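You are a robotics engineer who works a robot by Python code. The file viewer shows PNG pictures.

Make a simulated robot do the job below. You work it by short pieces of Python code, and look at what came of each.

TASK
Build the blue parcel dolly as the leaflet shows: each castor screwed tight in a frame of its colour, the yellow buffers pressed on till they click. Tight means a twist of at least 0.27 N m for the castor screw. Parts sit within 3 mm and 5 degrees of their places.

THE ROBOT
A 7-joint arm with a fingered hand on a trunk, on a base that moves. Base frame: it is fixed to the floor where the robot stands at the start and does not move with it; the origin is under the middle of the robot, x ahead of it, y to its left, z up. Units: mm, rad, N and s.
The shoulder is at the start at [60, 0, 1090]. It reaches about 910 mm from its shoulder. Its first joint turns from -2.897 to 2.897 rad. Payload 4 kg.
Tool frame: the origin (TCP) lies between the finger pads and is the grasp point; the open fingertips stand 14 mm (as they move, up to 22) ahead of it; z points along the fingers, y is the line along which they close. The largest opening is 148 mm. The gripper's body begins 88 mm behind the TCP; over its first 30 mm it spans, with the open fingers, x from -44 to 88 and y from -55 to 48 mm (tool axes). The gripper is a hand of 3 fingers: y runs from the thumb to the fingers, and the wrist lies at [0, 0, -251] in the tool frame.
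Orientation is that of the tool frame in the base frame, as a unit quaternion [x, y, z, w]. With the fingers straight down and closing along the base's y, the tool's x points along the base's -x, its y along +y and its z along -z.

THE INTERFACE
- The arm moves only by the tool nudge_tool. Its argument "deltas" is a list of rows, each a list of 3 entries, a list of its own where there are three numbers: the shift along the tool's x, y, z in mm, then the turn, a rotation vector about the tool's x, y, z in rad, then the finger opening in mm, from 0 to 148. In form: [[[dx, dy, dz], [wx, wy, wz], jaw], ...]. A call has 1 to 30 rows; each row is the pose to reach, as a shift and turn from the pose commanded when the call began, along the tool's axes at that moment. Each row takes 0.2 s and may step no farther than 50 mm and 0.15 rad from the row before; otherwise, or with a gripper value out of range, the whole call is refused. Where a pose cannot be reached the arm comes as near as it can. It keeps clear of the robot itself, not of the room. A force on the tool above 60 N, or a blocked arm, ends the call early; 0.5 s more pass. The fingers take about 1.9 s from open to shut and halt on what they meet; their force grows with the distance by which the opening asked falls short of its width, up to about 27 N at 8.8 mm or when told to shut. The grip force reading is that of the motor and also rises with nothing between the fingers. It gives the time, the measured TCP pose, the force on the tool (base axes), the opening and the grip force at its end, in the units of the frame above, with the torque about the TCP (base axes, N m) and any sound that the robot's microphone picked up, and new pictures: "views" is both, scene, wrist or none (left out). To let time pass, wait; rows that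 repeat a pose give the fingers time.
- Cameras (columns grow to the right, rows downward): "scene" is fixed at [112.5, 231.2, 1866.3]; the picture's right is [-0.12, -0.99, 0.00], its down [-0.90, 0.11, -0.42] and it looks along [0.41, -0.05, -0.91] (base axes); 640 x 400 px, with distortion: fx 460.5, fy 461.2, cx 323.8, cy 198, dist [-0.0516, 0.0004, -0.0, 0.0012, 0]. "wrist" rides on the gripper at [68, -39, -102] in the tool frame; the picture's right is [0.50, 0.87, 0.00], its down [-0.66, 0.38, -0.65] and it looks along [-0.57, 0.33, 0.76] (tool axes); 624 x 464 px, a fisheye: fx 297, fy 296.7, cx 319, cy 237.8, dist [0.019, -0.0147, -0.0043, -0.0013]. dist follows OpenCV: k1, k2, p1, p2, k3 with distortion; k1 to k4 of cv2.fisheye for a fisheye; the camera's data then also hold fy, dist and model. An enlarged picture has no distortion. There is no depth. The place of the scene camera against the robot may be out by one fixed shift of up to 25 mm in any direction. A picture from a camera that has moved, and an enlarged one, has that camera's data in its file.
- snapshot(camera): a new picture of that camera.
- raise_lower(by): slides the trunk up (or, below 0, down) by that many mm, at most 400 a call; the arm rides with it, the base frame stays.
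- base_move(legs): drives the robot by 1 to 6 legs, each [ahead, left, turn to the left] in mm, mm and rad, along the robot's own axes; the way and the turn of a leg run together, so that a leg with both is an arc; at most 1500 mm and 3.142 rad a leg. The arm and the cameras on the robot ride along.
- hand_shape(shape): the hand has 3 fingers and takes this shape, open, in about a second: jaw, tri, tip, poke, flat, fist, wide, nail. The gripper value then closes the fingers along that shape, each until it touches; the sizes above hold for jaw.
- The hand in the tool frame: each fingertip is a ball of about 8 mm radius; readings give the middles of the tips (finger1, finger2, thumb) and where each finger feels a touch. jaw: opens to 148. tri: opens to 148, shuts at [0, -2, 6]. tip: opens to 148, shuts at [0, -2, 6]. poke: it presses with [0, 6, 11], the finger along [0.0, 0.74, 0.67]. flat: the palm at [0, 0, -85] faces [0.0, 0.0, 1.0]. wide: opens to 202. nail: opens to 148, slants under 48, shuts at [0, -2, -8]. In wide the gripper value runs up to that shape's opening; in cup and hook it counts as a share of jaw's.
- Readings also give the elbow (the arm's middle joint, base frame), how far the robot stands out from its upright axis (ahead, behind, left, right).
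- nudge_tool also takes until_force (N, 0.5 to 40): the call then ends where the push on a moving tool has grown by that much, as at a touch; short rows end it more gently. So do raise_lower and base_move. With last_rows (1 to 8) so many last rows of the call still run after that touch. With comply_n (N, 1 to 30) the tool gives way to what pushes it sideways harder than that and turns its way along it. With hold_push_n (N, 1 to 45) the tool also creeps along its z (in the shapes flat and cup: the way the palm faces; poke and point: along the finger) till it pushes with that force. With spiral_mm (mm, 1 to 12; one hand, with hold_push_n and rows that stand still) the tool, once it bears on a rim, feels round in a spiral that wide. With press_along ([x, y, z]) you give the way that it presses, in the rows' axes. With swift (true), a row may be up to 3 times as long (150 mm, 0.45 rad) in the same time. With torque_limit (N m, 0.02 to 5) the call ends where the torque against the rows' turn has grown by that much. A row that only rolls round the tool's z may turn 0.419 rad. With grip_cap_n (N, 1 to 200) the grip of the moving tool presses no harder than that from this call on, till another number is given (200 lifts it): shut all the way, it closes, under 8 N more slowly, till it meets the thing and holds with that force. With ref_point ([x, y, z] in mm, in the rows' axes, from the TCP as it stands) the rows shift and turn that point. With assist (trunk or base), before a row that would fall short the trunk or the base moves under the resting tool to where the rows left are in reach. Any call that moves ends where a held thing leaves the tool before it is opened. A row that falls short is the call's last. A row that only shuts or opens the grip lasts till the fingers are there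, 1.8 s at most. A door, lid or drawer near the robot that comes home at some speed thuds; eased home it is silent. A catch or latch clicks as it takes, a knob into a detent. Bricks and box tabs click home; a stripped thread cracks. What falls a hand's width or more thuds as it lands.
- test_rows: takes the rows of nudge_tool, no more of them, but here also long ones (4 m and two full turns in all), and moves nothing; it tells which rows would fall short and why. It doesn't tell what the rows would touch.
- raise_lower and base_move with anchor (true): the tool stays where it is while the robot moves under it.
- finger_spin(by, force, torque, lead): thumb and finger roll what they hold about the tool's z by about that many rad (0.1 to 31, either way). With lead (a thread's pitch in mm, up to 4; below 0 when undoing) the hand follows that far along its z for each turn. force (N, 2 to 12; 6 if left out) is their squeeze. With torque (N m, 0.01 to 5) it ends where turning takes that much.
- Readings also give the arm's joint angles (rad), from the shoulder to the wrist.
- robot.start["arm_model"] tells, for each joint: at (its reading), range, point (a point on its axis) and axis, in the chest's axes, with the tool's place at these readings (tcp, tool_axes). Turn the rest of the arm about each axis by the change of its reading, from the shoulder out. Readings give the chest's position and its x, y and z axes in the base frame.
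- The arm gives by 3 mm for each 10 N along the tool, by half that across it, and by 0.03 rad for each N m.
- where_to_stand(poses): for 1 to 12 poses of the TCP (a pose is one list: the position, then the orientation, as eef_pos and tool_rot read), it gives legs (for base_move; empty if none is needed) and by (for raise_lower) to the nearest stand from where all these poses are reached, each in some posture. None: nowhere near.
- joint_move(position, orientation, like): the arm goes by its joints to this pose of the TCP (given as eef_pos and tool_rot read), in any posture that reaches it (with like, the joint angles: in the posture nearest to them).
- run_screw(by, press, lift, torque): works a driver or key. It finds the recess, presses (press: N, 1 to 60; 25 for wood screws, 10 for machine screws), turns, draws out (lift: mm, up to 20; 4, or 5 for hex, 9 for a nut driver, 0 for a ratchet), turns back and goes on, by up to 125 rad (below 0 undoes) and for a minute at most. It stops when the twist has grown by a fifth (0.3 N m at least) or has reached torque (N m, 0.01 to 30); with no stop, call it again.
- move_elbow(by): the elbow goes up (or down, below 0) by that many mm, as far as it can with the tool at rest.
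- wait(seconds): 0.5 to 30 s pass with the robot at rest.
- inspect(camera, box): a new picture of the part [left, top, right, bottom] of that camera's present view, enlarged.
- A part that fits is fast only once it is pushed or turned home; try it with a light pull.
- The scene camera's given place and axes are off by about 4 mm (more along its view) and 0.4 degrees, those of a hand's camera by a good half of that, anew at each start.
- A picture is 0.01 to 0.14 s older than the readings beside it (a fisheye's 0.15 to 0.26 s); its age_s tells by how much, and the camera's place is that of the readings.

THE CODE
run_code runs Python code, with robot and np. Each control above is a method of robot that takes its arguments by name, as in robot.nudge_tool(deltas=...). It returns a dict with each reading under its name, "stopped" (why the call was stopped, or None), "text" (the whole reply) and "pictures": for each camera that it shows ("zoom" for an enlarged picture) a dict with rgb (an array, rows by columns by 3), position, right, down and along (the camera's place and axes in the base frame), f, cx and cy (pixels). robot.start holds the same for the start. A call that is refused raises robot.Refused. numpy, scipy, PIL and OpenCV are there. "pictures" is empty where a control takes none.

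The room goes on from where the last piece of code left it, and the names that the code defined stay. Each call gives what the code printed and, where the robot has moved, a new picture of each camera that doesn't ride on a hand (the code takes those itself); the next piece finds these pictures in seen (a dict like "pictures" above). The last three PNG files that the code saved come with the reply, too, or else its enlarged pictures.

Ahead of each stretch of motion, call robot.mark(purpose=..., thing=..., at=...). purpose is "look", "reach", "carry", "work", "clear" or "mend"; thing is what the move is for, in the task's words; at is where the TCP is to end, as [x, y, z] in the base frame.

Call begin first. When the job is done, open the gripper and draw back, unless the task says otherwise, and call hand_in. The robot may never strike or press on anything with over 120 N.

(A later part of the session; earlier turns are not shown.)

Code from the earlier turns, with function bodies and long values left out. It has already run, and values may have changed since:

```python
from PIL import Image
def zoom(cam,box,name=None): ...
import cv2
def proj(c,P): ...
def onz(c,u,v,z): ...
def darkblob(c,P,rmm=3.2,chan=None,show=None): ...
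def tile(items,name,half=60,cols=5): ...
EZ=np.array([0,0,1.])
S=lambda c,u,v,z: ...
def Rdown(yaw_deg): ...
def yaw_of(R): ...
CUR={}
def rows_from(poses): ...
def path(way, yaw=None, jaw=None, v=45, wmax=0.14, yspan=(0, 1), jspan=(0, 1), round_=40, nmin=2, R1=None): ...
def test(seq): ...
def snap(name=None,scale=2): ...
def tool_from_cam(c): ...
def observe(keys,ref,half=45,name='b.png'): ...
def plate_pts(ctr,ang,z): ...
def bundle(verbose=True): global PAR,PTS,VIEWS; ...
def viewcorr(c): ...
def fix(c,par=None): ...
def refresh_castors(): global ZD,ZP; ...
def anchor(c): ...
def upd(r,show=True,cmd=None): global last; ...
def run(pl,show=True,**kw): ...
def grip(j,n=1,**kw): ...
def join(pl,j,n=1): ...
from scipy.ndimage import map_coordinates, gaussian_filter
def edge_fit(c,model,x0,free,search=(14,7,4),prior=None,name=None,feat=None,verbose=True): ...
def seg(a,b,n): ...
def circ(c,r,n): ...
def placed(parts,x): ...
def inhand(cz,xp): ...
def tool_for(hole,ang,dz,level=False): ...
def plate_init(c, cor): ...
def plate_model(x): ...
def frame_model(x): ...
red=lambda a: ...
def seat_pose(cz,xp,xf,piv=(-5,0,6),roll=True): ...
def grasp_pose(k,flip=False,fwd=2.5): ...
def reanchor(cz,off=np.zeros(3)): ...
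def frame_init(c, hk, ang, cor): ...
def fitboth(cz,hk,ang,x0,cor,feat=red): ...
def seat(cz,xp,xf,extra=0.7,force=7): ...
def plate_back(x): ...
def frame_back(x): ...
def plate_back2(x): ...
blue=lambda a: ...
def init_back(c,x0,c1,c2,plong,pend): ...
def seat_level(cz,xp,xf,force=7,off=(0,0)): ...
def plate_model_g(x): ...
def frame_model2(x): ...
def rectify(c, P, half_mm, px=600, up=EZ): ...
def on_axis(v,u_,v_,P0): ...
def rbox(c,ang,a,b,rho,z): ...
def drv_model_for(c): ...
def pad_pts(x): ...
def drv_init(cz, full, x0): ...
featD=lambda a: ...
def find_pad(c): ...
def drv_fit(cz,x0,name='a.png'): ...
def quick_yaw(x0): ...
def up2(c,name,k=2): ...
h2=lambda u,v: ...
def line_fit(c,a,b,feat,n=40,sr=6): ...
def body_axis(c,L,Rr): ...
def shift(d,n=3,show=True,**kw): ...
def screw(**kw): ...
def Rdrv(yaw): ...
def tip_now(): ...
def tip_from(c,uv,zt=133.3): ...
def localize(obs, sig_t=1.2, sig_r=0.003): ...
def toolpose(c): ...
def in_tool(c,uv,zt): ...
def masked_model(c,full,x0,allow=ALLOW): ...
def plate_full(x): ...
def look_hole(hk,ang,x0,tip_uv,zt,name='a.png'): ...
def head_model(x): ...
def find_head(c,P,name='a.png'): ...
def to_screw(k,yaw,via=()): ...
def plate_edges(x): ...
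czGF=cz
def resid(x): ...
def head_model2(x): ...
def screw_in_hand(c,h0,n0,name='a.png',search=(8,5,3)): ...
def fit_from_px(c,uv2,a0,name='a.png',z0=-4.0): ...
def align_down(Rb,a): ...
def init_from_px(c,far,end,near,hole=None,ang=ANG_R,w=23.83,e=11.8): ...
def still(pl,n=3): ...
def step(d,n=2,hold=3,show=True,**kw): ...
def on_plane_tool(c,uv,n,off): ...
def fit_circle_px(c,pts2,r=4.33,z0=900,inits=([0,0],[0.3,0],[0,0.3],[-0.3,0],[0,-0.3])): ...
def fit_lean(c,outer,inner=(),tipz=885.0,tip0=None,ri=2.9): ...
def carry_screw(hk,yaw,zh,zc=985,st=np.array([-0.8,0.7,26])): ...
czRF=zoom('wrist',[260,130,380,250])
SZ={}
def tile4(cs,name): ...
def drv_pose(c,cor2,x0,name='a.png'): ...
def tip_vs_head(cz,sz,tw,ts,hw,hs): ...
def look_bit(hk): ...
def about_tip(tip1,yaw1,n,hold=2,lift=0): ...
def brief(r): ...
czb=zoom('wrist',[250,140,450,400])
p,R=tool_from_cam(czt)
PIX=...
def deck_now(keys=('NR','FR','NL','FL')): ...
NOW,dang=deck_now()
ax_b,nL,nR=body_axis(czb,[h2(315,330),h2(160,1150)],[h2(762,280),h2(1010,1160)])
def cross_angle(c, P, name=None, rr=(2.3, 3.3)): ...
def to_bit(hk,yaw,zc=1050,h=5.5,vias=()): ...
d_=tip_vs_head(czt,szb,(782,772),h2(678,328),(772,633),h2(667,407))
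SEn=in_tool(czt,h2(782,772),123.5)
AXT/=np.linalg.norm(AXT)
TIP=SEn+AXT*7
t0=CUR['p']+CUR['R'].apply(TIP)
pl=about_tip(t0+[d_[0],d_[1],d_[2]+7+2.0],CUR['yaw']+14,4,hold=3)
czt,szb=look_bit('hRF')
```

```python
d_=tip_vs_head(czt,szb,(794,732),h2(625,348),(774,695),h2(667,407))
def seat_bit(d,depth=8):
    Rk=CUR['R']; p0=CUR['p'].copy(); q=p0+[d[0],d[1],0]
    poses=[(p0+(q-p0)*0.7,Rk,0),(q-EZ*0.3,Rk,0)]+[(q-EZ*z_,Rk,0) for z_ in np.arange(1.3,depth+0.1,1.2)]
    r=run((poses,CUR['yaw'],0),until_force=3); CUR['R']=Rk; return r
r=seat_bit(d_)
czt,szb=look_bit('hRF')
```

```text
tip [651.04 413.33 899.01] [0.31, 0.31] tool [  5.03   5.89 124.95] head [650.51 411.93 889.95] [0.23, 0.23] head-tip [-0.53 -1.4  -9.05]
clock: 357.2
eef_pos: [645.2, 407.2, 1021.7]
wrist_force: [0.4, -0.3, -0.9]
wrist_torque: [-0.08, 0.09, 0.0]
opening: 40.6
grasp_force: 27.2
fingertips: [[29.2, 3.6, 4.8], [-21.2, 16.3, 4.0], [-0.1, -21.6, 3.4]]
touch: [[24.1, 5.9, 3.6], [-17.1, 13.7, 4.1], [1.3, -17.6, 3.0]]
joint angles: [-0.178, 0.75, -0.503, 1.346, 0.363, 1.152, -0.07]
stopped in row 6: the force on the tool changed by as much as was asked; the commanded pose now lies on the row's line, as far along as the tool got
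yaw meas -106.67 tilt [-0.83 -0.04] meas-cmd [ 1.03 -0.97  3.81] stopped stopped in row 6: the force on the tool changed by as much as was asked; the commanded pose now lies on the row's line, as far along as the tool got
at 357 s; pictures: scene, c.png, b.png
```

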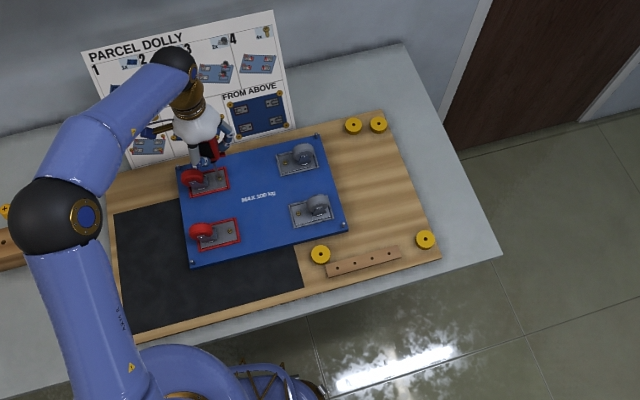

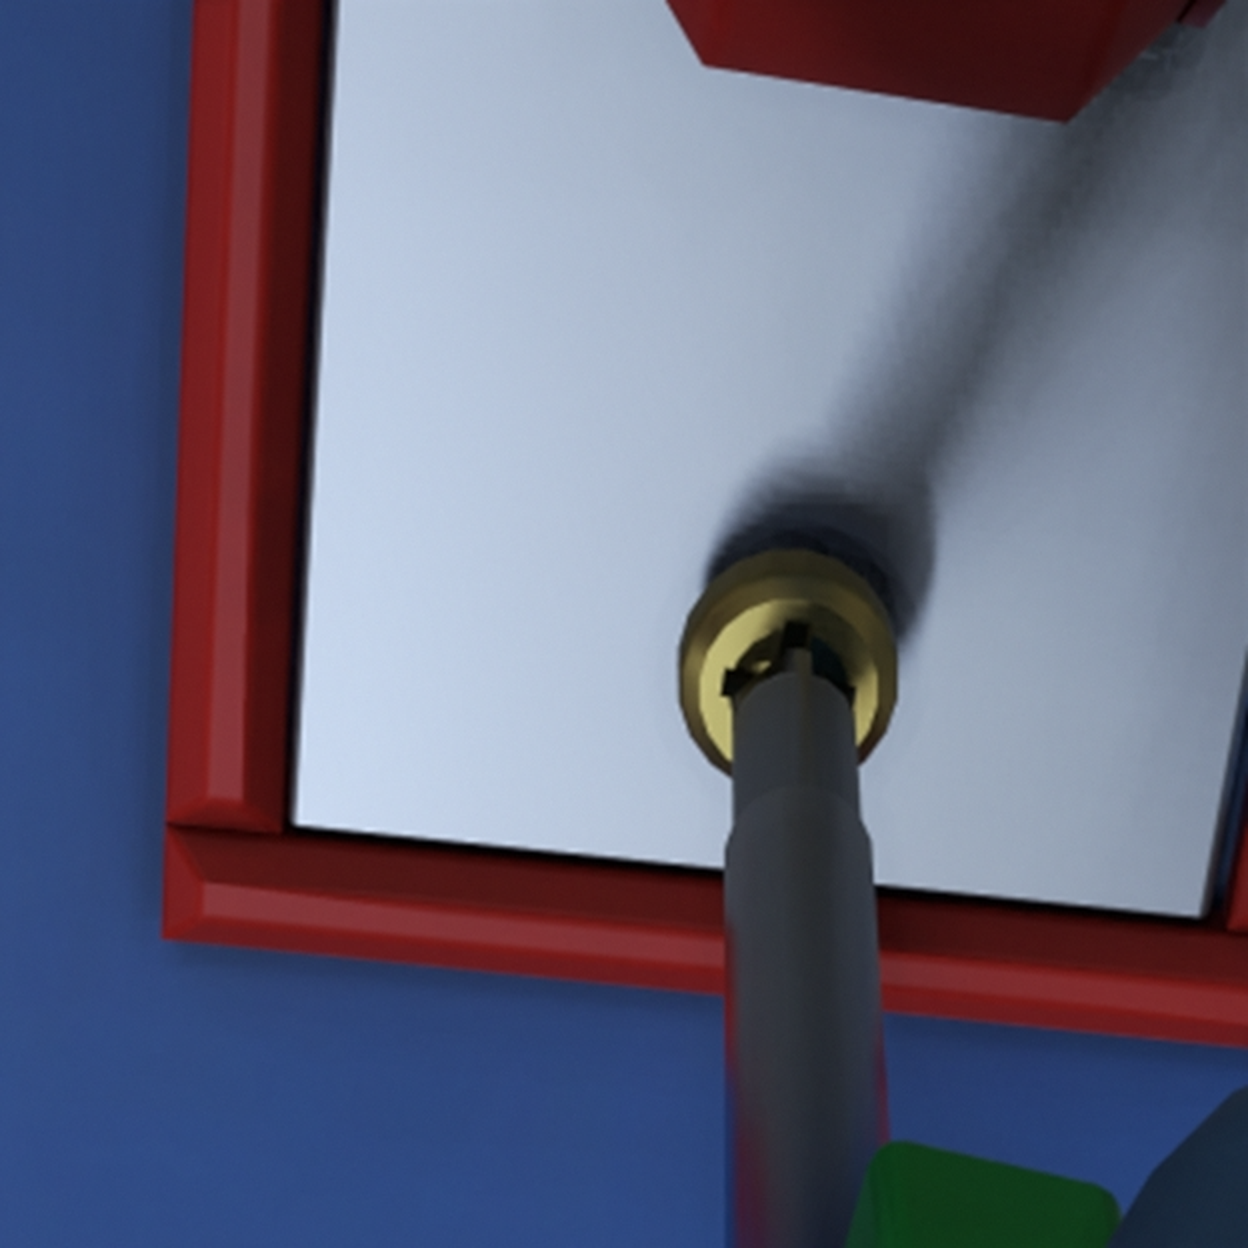

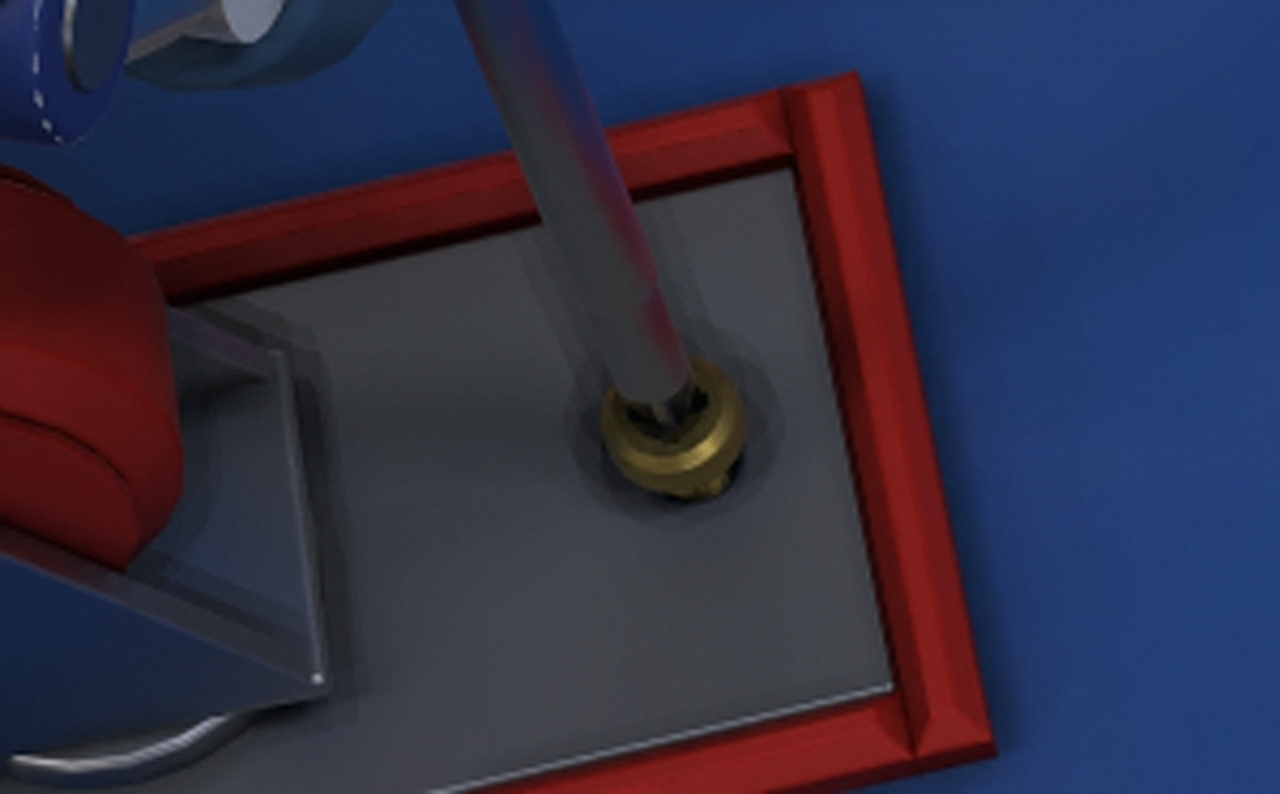

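```python
def drive(push=16,n=16,lim=0.33,dw=0.003):
    rows=[[[0,0,0],[0,0,dw*(i+1)],0] for i in range(n)]
    r=robot.nudge_tool(deltas=rows,hold_push_n=push,torque_limit=lim,ref_point=[float(a) for a in TIP]); brief(r); upd(r,False); return r
r=drive()
czt,szb=look_bit('hRF')
```

```text
{'clock': 360.9, 'eef_pos': [645.2, 407.0, 1017.5], 'wrist_force': [-0.8, -0.9, 15.0], 'wrist_torque': [-0.05, 0.02, 0.04], 'opening': 40.7, 'fingertips': [[28.5, 2.9, 3.9], [-20.7, 14.5, 4.1], [-0.1, -21.6, 3.4]]} 
   []
at 362 s; pictures: scene, c.png, b.png
```

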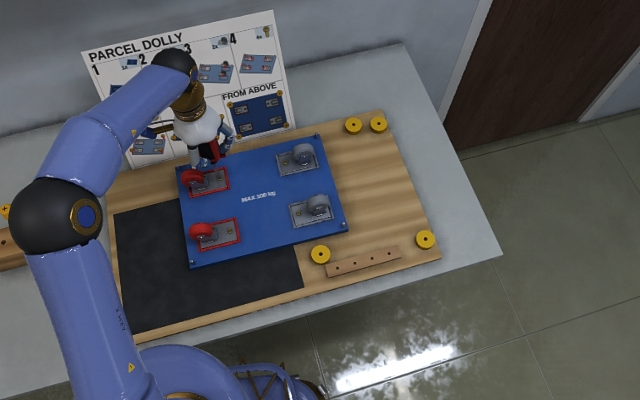

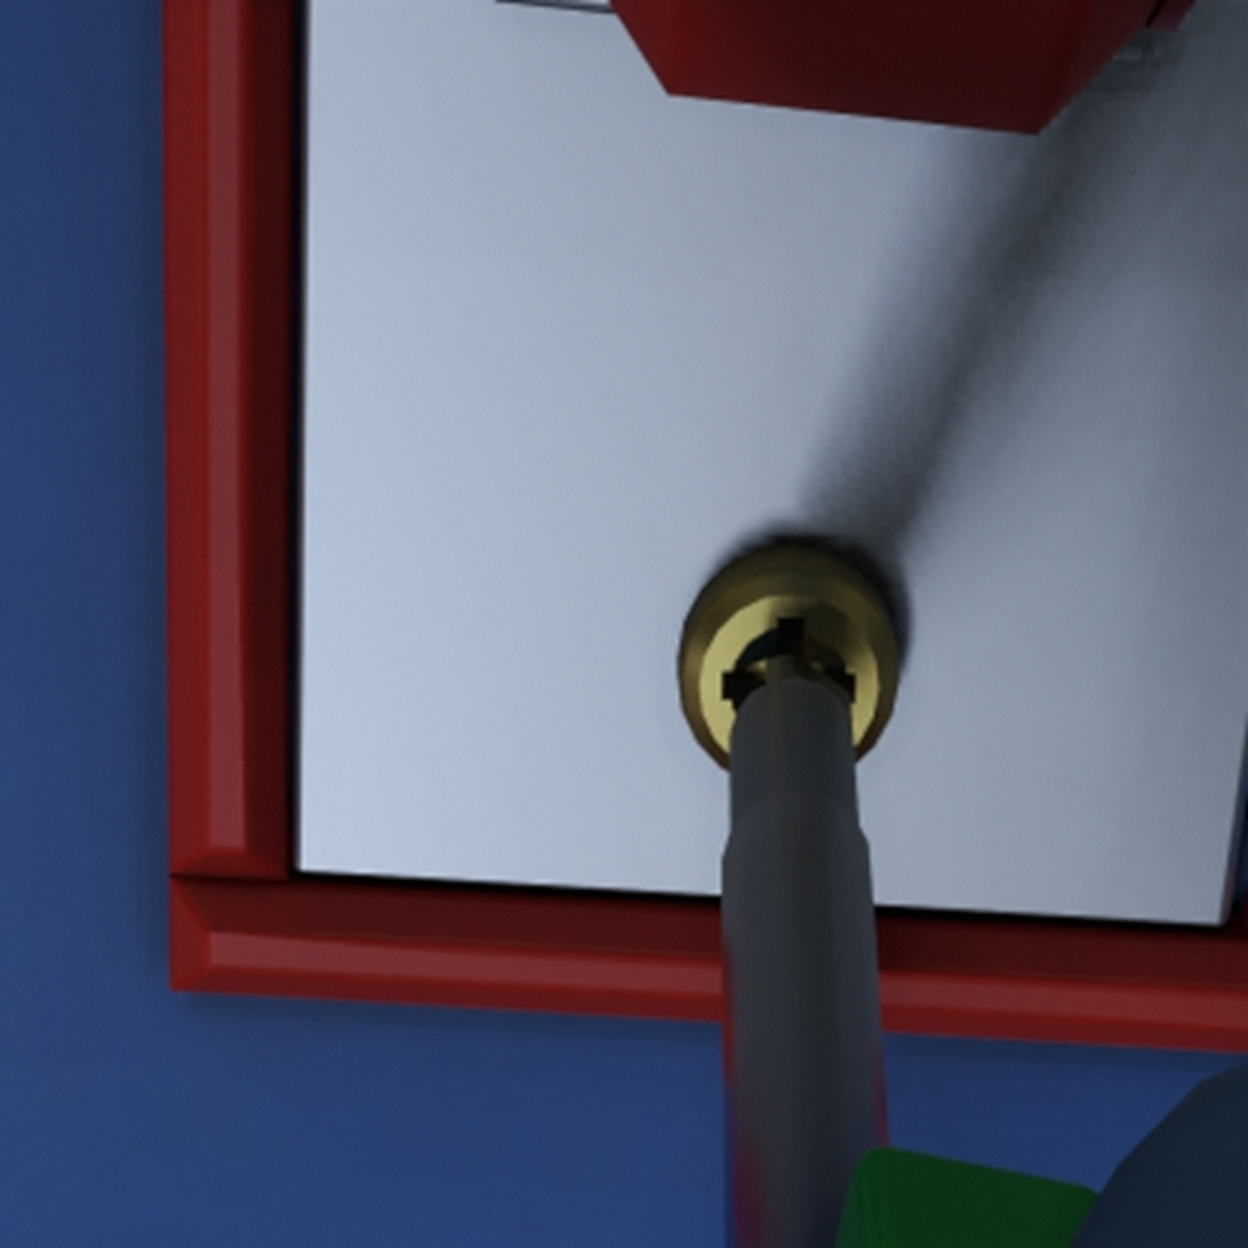

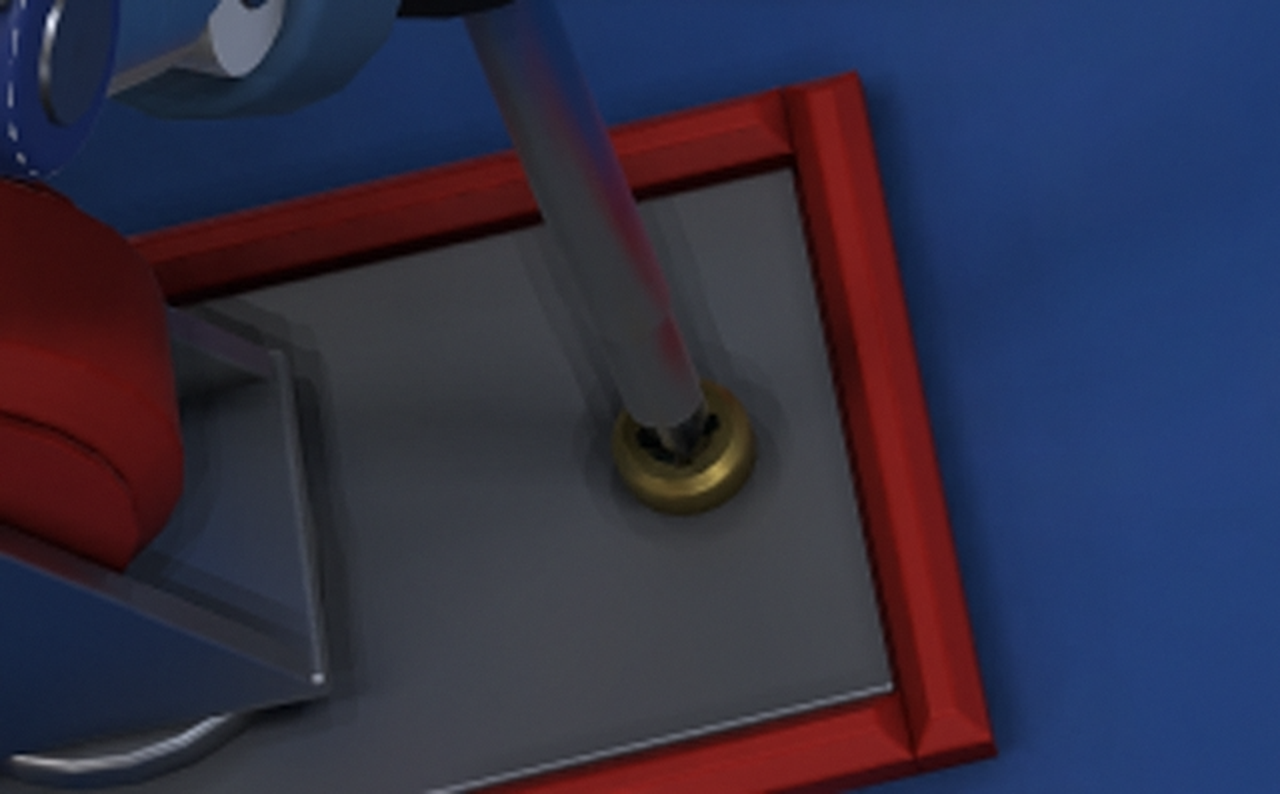

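```python
cs=[zoom('wrist',[318,116,340,136]) for i in range(2)]
r=robot.wait(seconds=0.5); brief(r); print(r['text'][-300:])
cs+=[zoom('wrist',[318,116,340,136]) for i in range(2)]
W=Image.new('RGB',(1248,1248))
for i,c in enumerate(cs): W.paste(Image.fromarray(c['rgb']).crop((156,156,468,468)).resize((624,624),Image.LANCZOS),((i%2)*624,(i//2)*624))
W.save('a.png')
```

```text
{'clock': 365.1, 'eef_pos': [644.2, 408.1, 1016.9], 'wrist_force': [-1.2, -0.9, 18.0], 'wrist_torque': [-0.08, 0.18, 0.13], 'opening': 40.5, 'fingertips': [[28.1, 1.8, 3.3], [-20.7, 14.5, 4.1], [-0.1, -21.6, 3.4]]} 
   ['mean force: [-1.59, -0.73, 14.33]']
, 0.37, 1.141, -0.026]
elbow: [356.7, 505.1, 1374.2]
trunk travel left (down, up): [-587.0, 3.0]
robot x, y, heading: [43.2, 477.7, 0.002]
stands out: [654.0, 308.0, 327.0, 288.0]
chest position: [43.2, 477.8, 1151.8]
chest axes: [[1.0, 0.0002, 0.001], [-0.0002, 1.0, -0.0001], [-0.001, 0.0001, 1.0]]
at 366 s; pictures: scene, a.png
```

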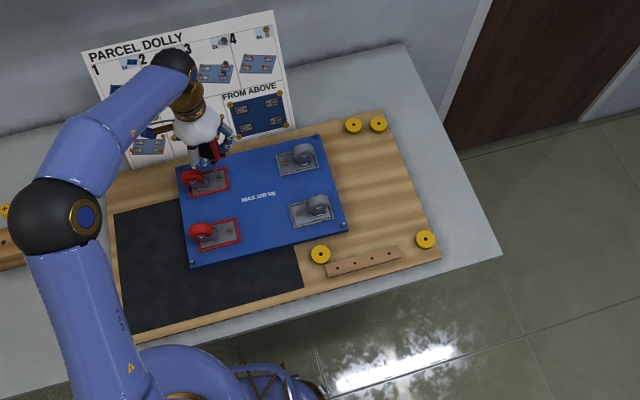

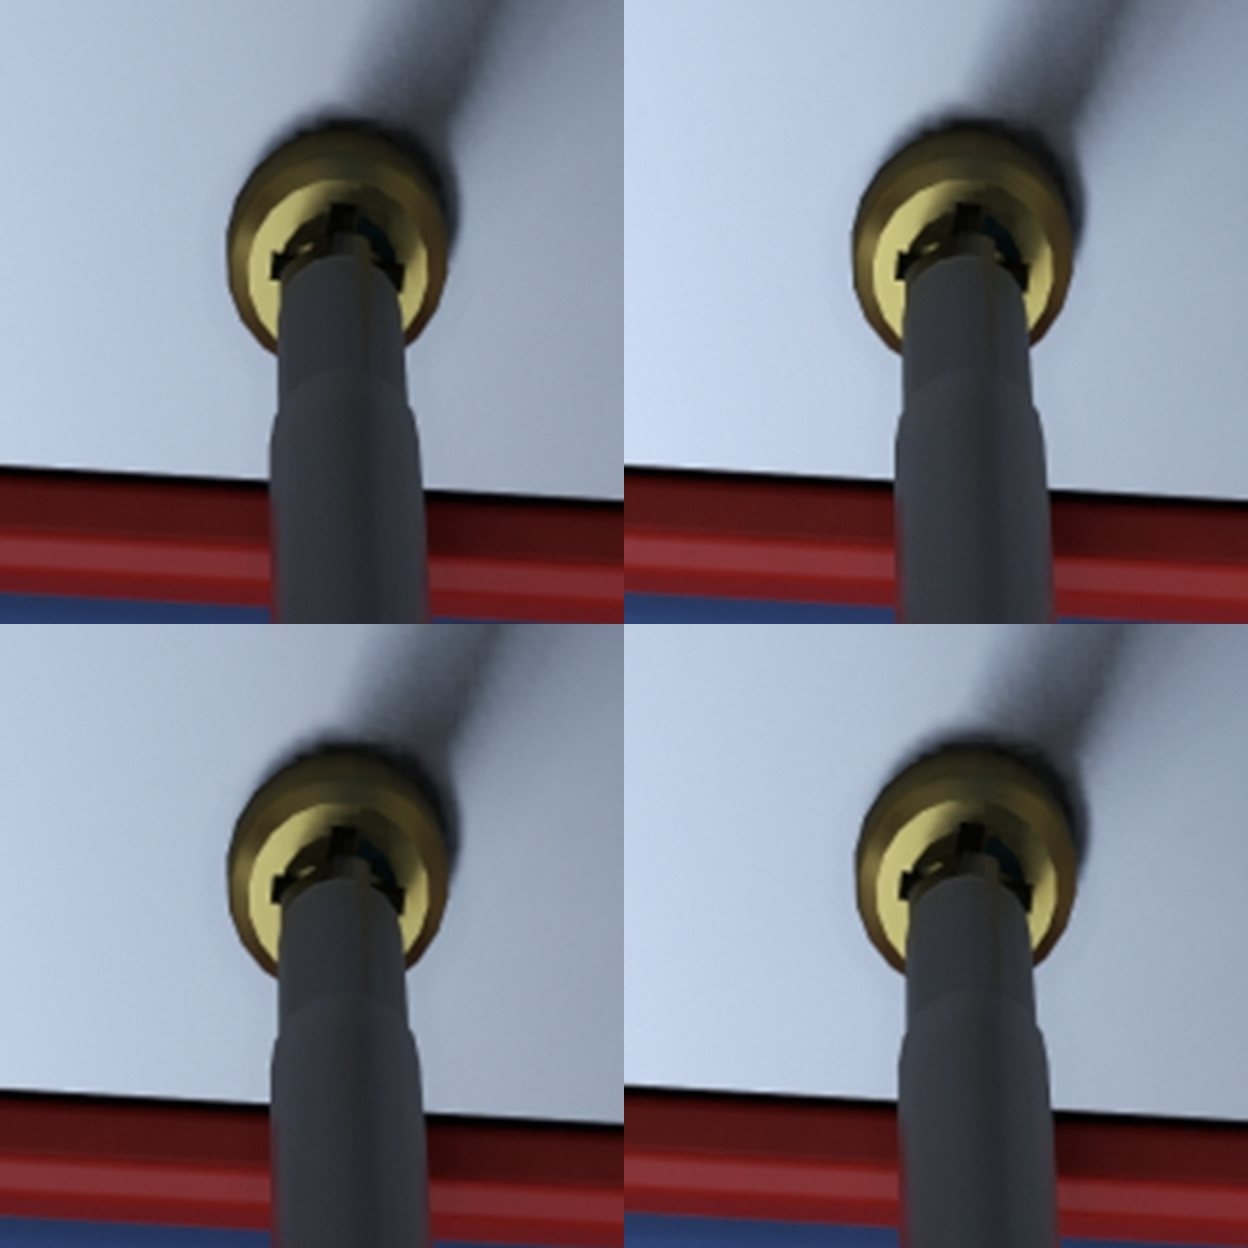

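```python
r=drive(push=24,n=14,lim=0.32,dw=0.025); print(r['text'][:330]); print(CUR['yaw'])
czt,szb=look_bit('hRF')
```

```text
{'clock': 368.9, 'eef_pos': [644.4, 408.2, 1018.5], 'wrist_force': [-1.8, -0.8, 3.4], 'wrist_torque': [-0.05, 0.11, 0.01], 'opening': 40.2, 'fingertips': [[28.3, 0.5, 2.6], [-20.7, 14.5, 4.1], [-0.1, -21.6, 3.4]]} 
   ['stopped in row 2: the torque grew by the amount asked; the commanded pose is now the measured one']
clock: 368.9
eef_pos: [644.4, 408.2, 1018.5]
tool_rot: [0.817, 0.577, -0.011, -0.002]
wrist_force: [-1.8, -0.8, 3.4]
wrist_torque: [-0.05, 0.11, 0.01]
opening: 40.2
grasp_force: 27.2
shape: jaw
fingertips: [[28.3, 0.5, 2.6], [-20.7, 14.5, 4.1], [-0.1, -21.6, 3.4]]
touch: [[24.7, 1.5, 3.5], [-17.1, 14.0, 3.8], [2.2, -15.7, 3.0]]

-109.54444296455632
at 369 s; pictures: scene, c.png, b.png
```

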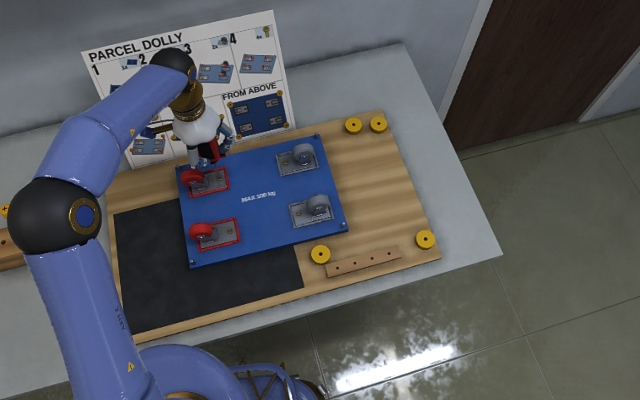

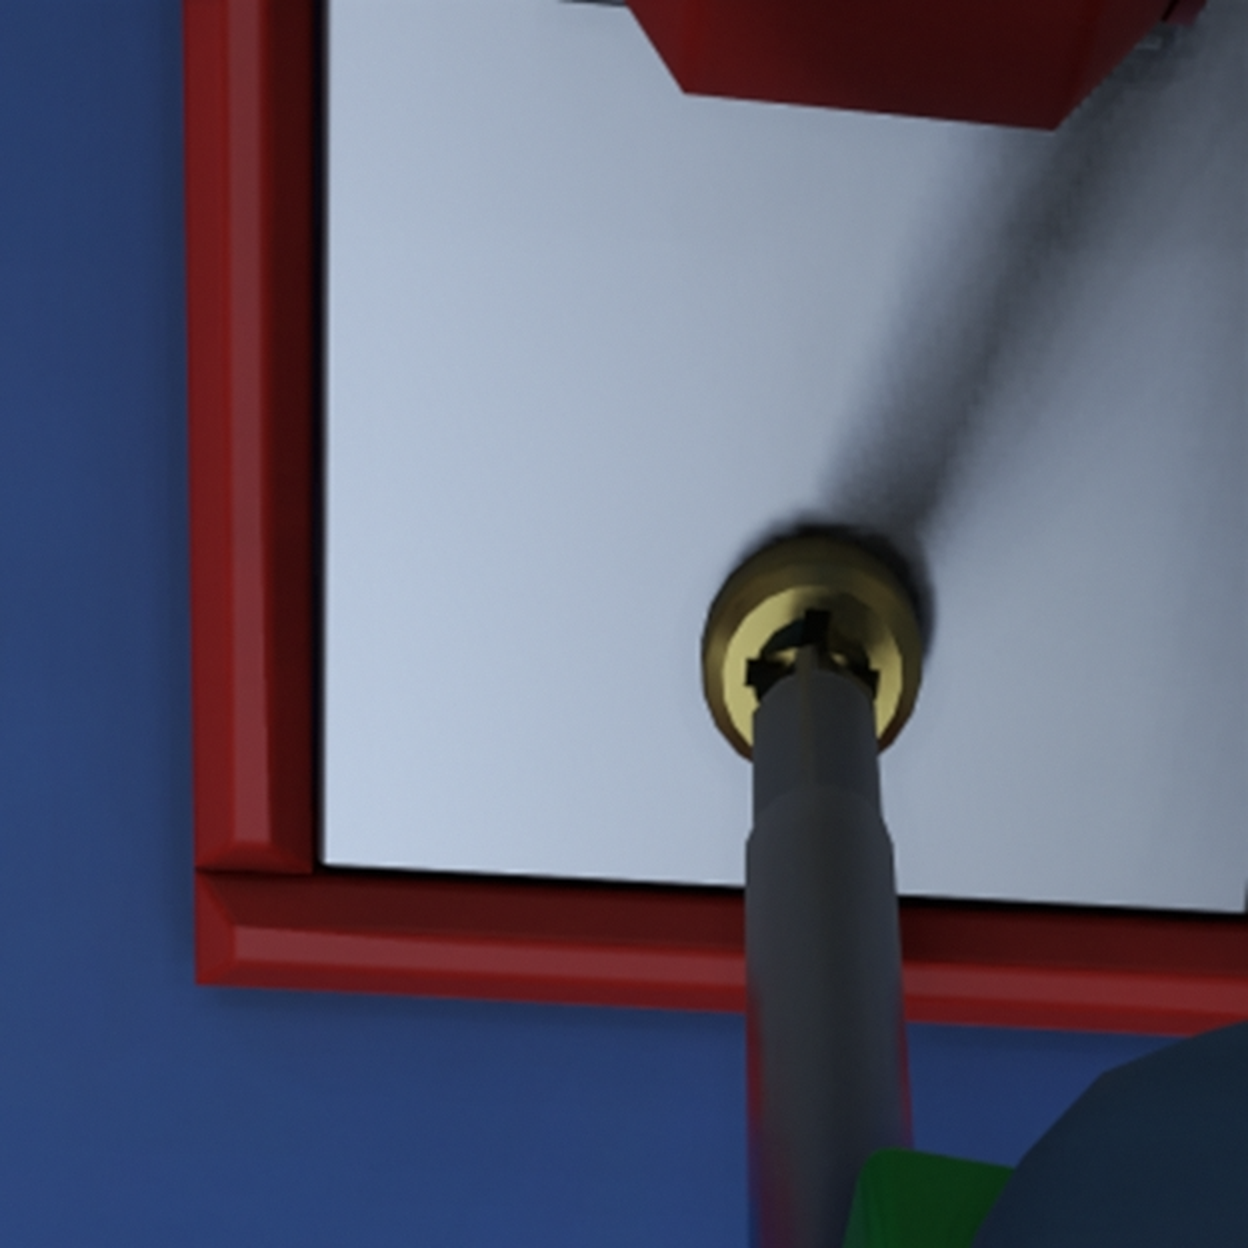

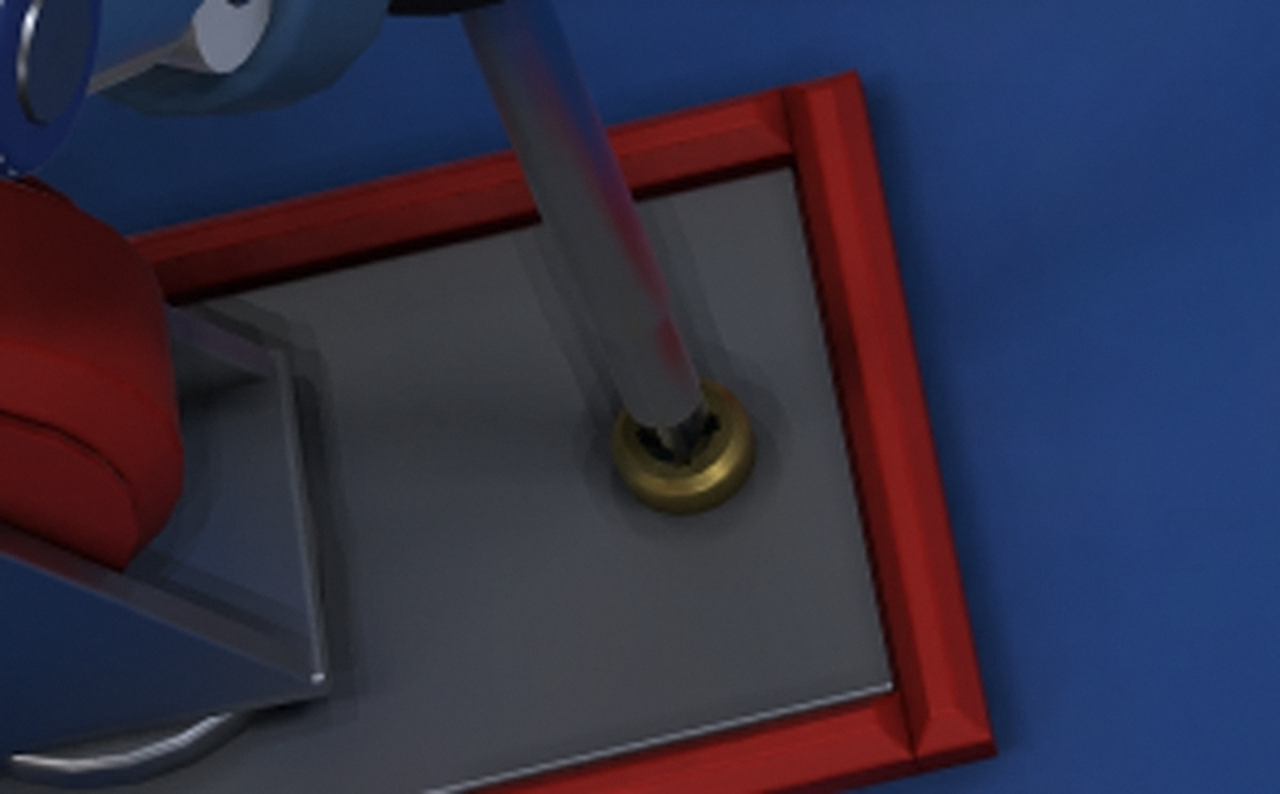

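```python
SEn=in_tool(czt,h2(816,730),123.5); print(SEn)
TIP=SEn+[-0.7,0.3,0]+AXT*7
r=to_bit('hGF',-124)
czt,szb=look_bit('hGF')
```

```text
[  6.19   6.15 123.5 ]
clock: 372.1
eef_pos: [665.0, 253.4, 1024.7]
wrist_force: [-0.6, -0.8, 0.8]
mean force: [-0.1, 0.05, -0.5]
wrist_torque: [0.02, 0.03, 0.0]
opening: 39.6
grasp_force: 27.3
fingertips: [[28.3, 0.8, 3.1], [-20.7, 14.5, 4.1], [-0.2, -19.5, 2.9]]
touch: [[24.4, 2.0, 3.4], [-18.0, 13.5, 4.0], [1.9, -15.8, 2.7]]
joint angles: [0.152, 0.951, -0.517, 0.96, 0.431, 1.335, 0.014]
yaw meas -124.2 tilt [-0.58  0.6 ] meas-cmd [-1.02 -0.29 -2.42] stopped None
at 372 s; pictures: scene, c.png, b.png
```

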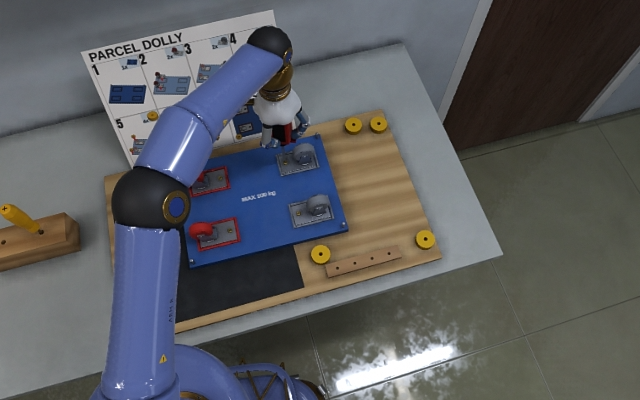

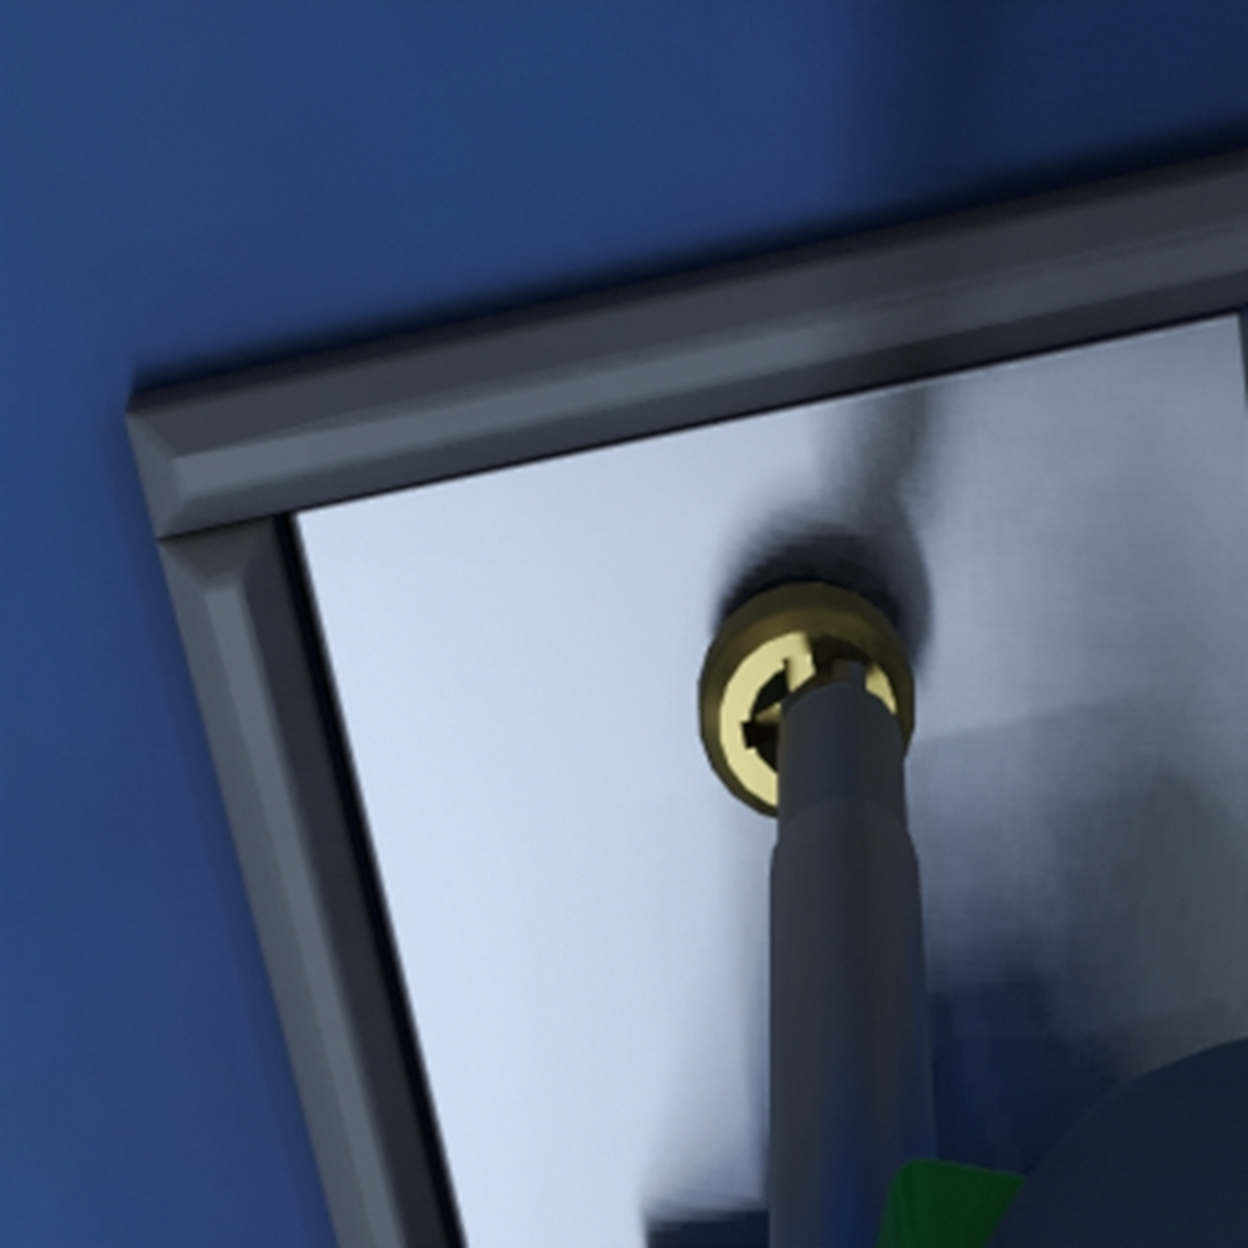

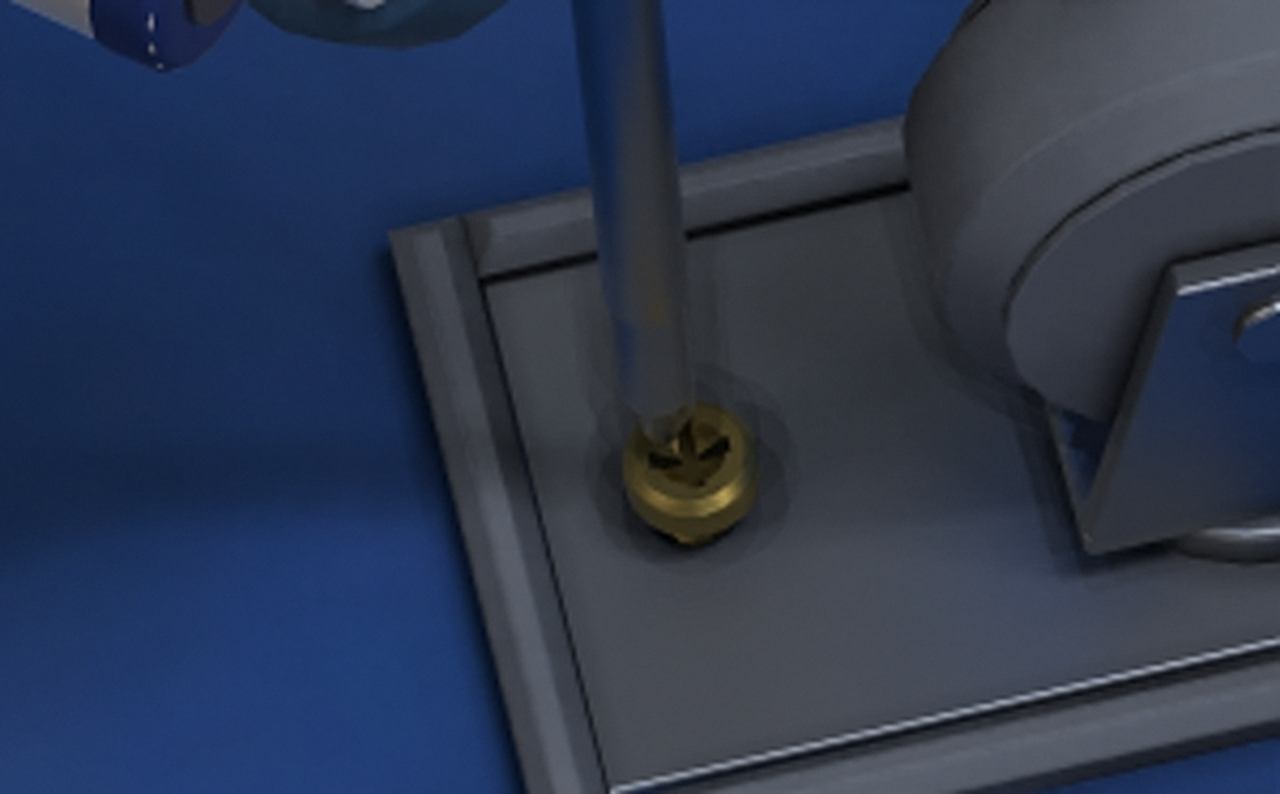

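```python
d_=tip_vs_head(czt,szb,(841,743),h2(657,382),(808,722),h2(690,453))
SEn=in_tool(czt,h2(841,743),123.5); print(SEn); TIP=SEn+AXT*7
t0=CUR['p']+CUR['R'].apply(TIP)
r=run(about_tip(t0+[d_[0],d_[1],3.0],CUR['yaw']+19,5,hold=3,lift=2.0))
czt,szb=look_bit('hGF')
```

```text
tip [674.8  255.7  898.97] [0.36, 0.36] tool [  5.89   7.59 125.45] head [673.28 253.85 890.02] [0.44, 0.44] head-tip [-1.52 -1.85 -8.96]
[  6.27   7.51 123.5 ]
clock: 373.8
eef_pos: [664.0, 249.1, 1027.2]
wrist_force: [0.7, -0.1, -3.0]
mean force: [0.09, 0.31, -3.24]
wrist_torque: [0.01, 0.05, 0.02]
opening: 39.6
grasp_force: 27.8
fingertips: [[28.3, 0.8, 3.1], [-20.7, 14.5, 4.1], [-0.2, -19.5, 2.9]]
touch: [[24.6, 2.1, 3.0], [-17.8, 13.7, 5.0], [2.1, -15.1, 2.8]]
joint angles: [0.19, 0.949, -0.454, 0.93, 0.372, 1.347, -0.29]
yaw meas -105.52 tilt [-1.08  0.47] meas-cmd [-1.45 -0.34 -2.92] stopped None
at 374 s; pictures: scene, c.png, b.png
```

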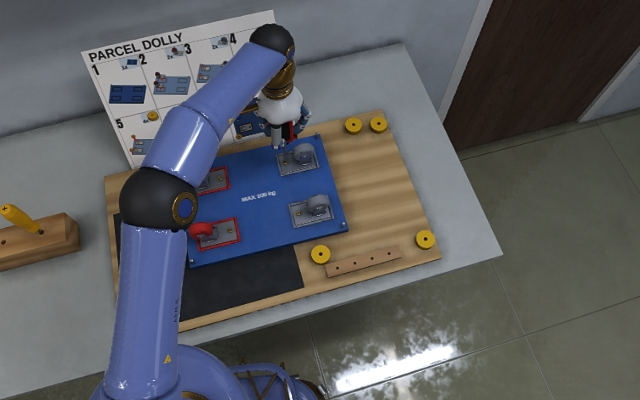

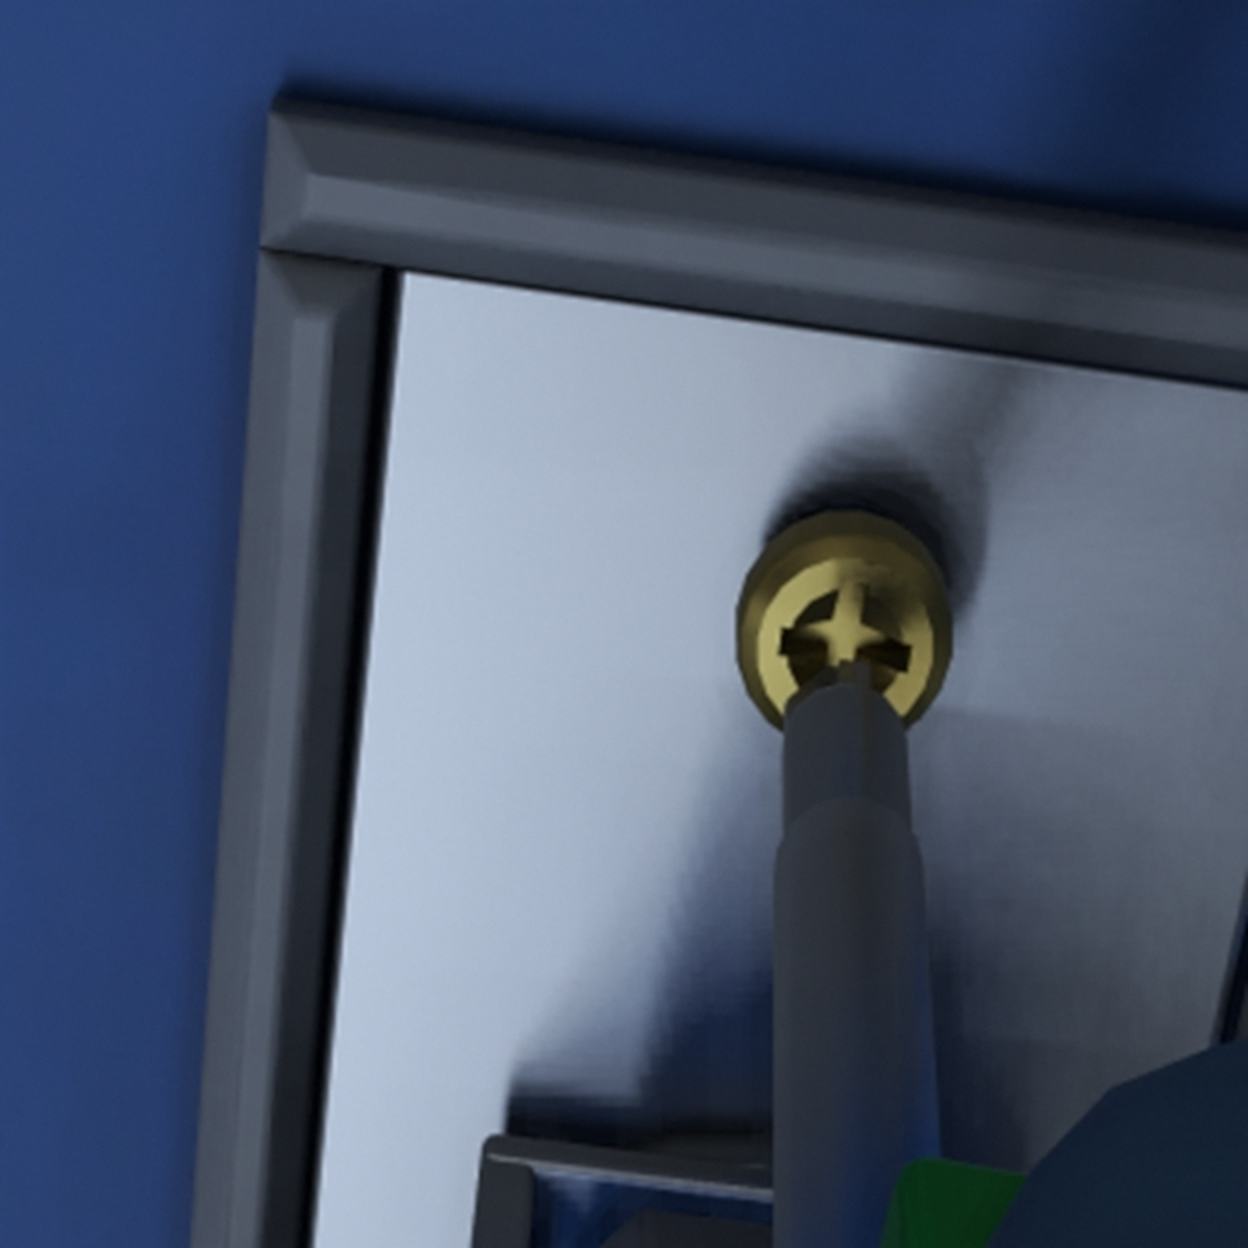

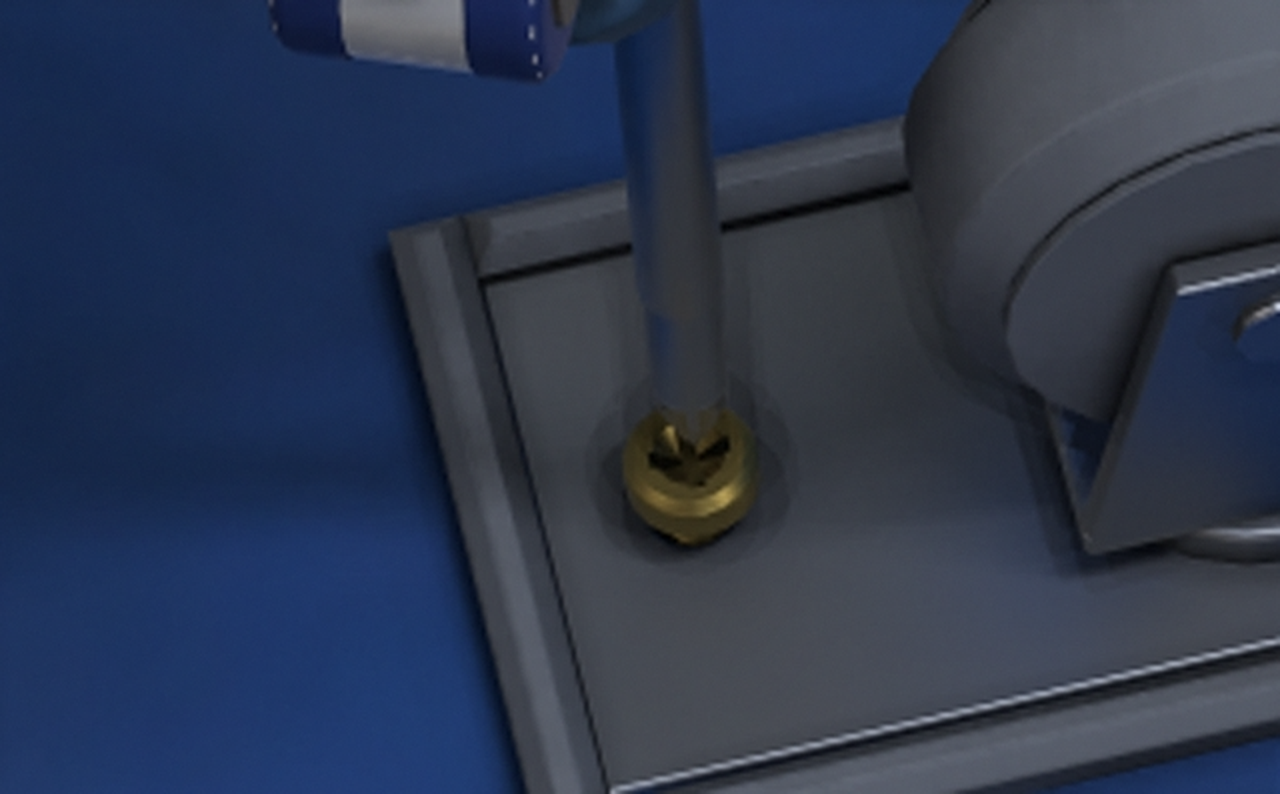

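```python
d_=tip_vs_head(czt,szb,(846,744),h2(691,375),(845,650),h2(690,453))
r=seat_bit(d_*0.8,depth=9)
czt,szb=look_bit('hGF')
```

```text
tip [672.37 253.21 903.2 ] [0.06, 0.06] tool [  6.06   7.98 124.4 ] head [672.27 254.03 891.47] [0.17, 0.17] head-tip [ -0.09   0.82 -11.74]
clock: 375.9
eef_pos: [665.7, 249.3, 1021.2]
wrist_force: [0.0, -1.1, -2.2]
wrist_torque: [-0.05, 0.09, -0.02]
opening: 39.6
grasp_force: 26.9
fingertips: [[28.3, 0.8, 3.1], [-21.6, 14.7, 4.1], [-0.2, -19.5, 2.9]]
touch: [[22.7, 1.9, 2.5], [-16.7, 13.4, 3.6], [2.0, -15.9, 2.8]]
joint angles: [0.188, 0.956, -0.452, 0.93, 0.37, 1.34, -0.286]
stopped in row 8: the force on the tool changed by as much as was asked; the commanded pose now lies on the row's line, as far along as the tool got
yaw meas -105.53 tilt [-1.1   0.31] meas-cmd [ 0.32 -0.8  -0.42] stopped stopped in row 8: the force on the tool changed by as much as was asked; the commanded pose now lies on the row's line, as far along as the tool got
at 376 s; pictures: scene, c.png, b.png
```

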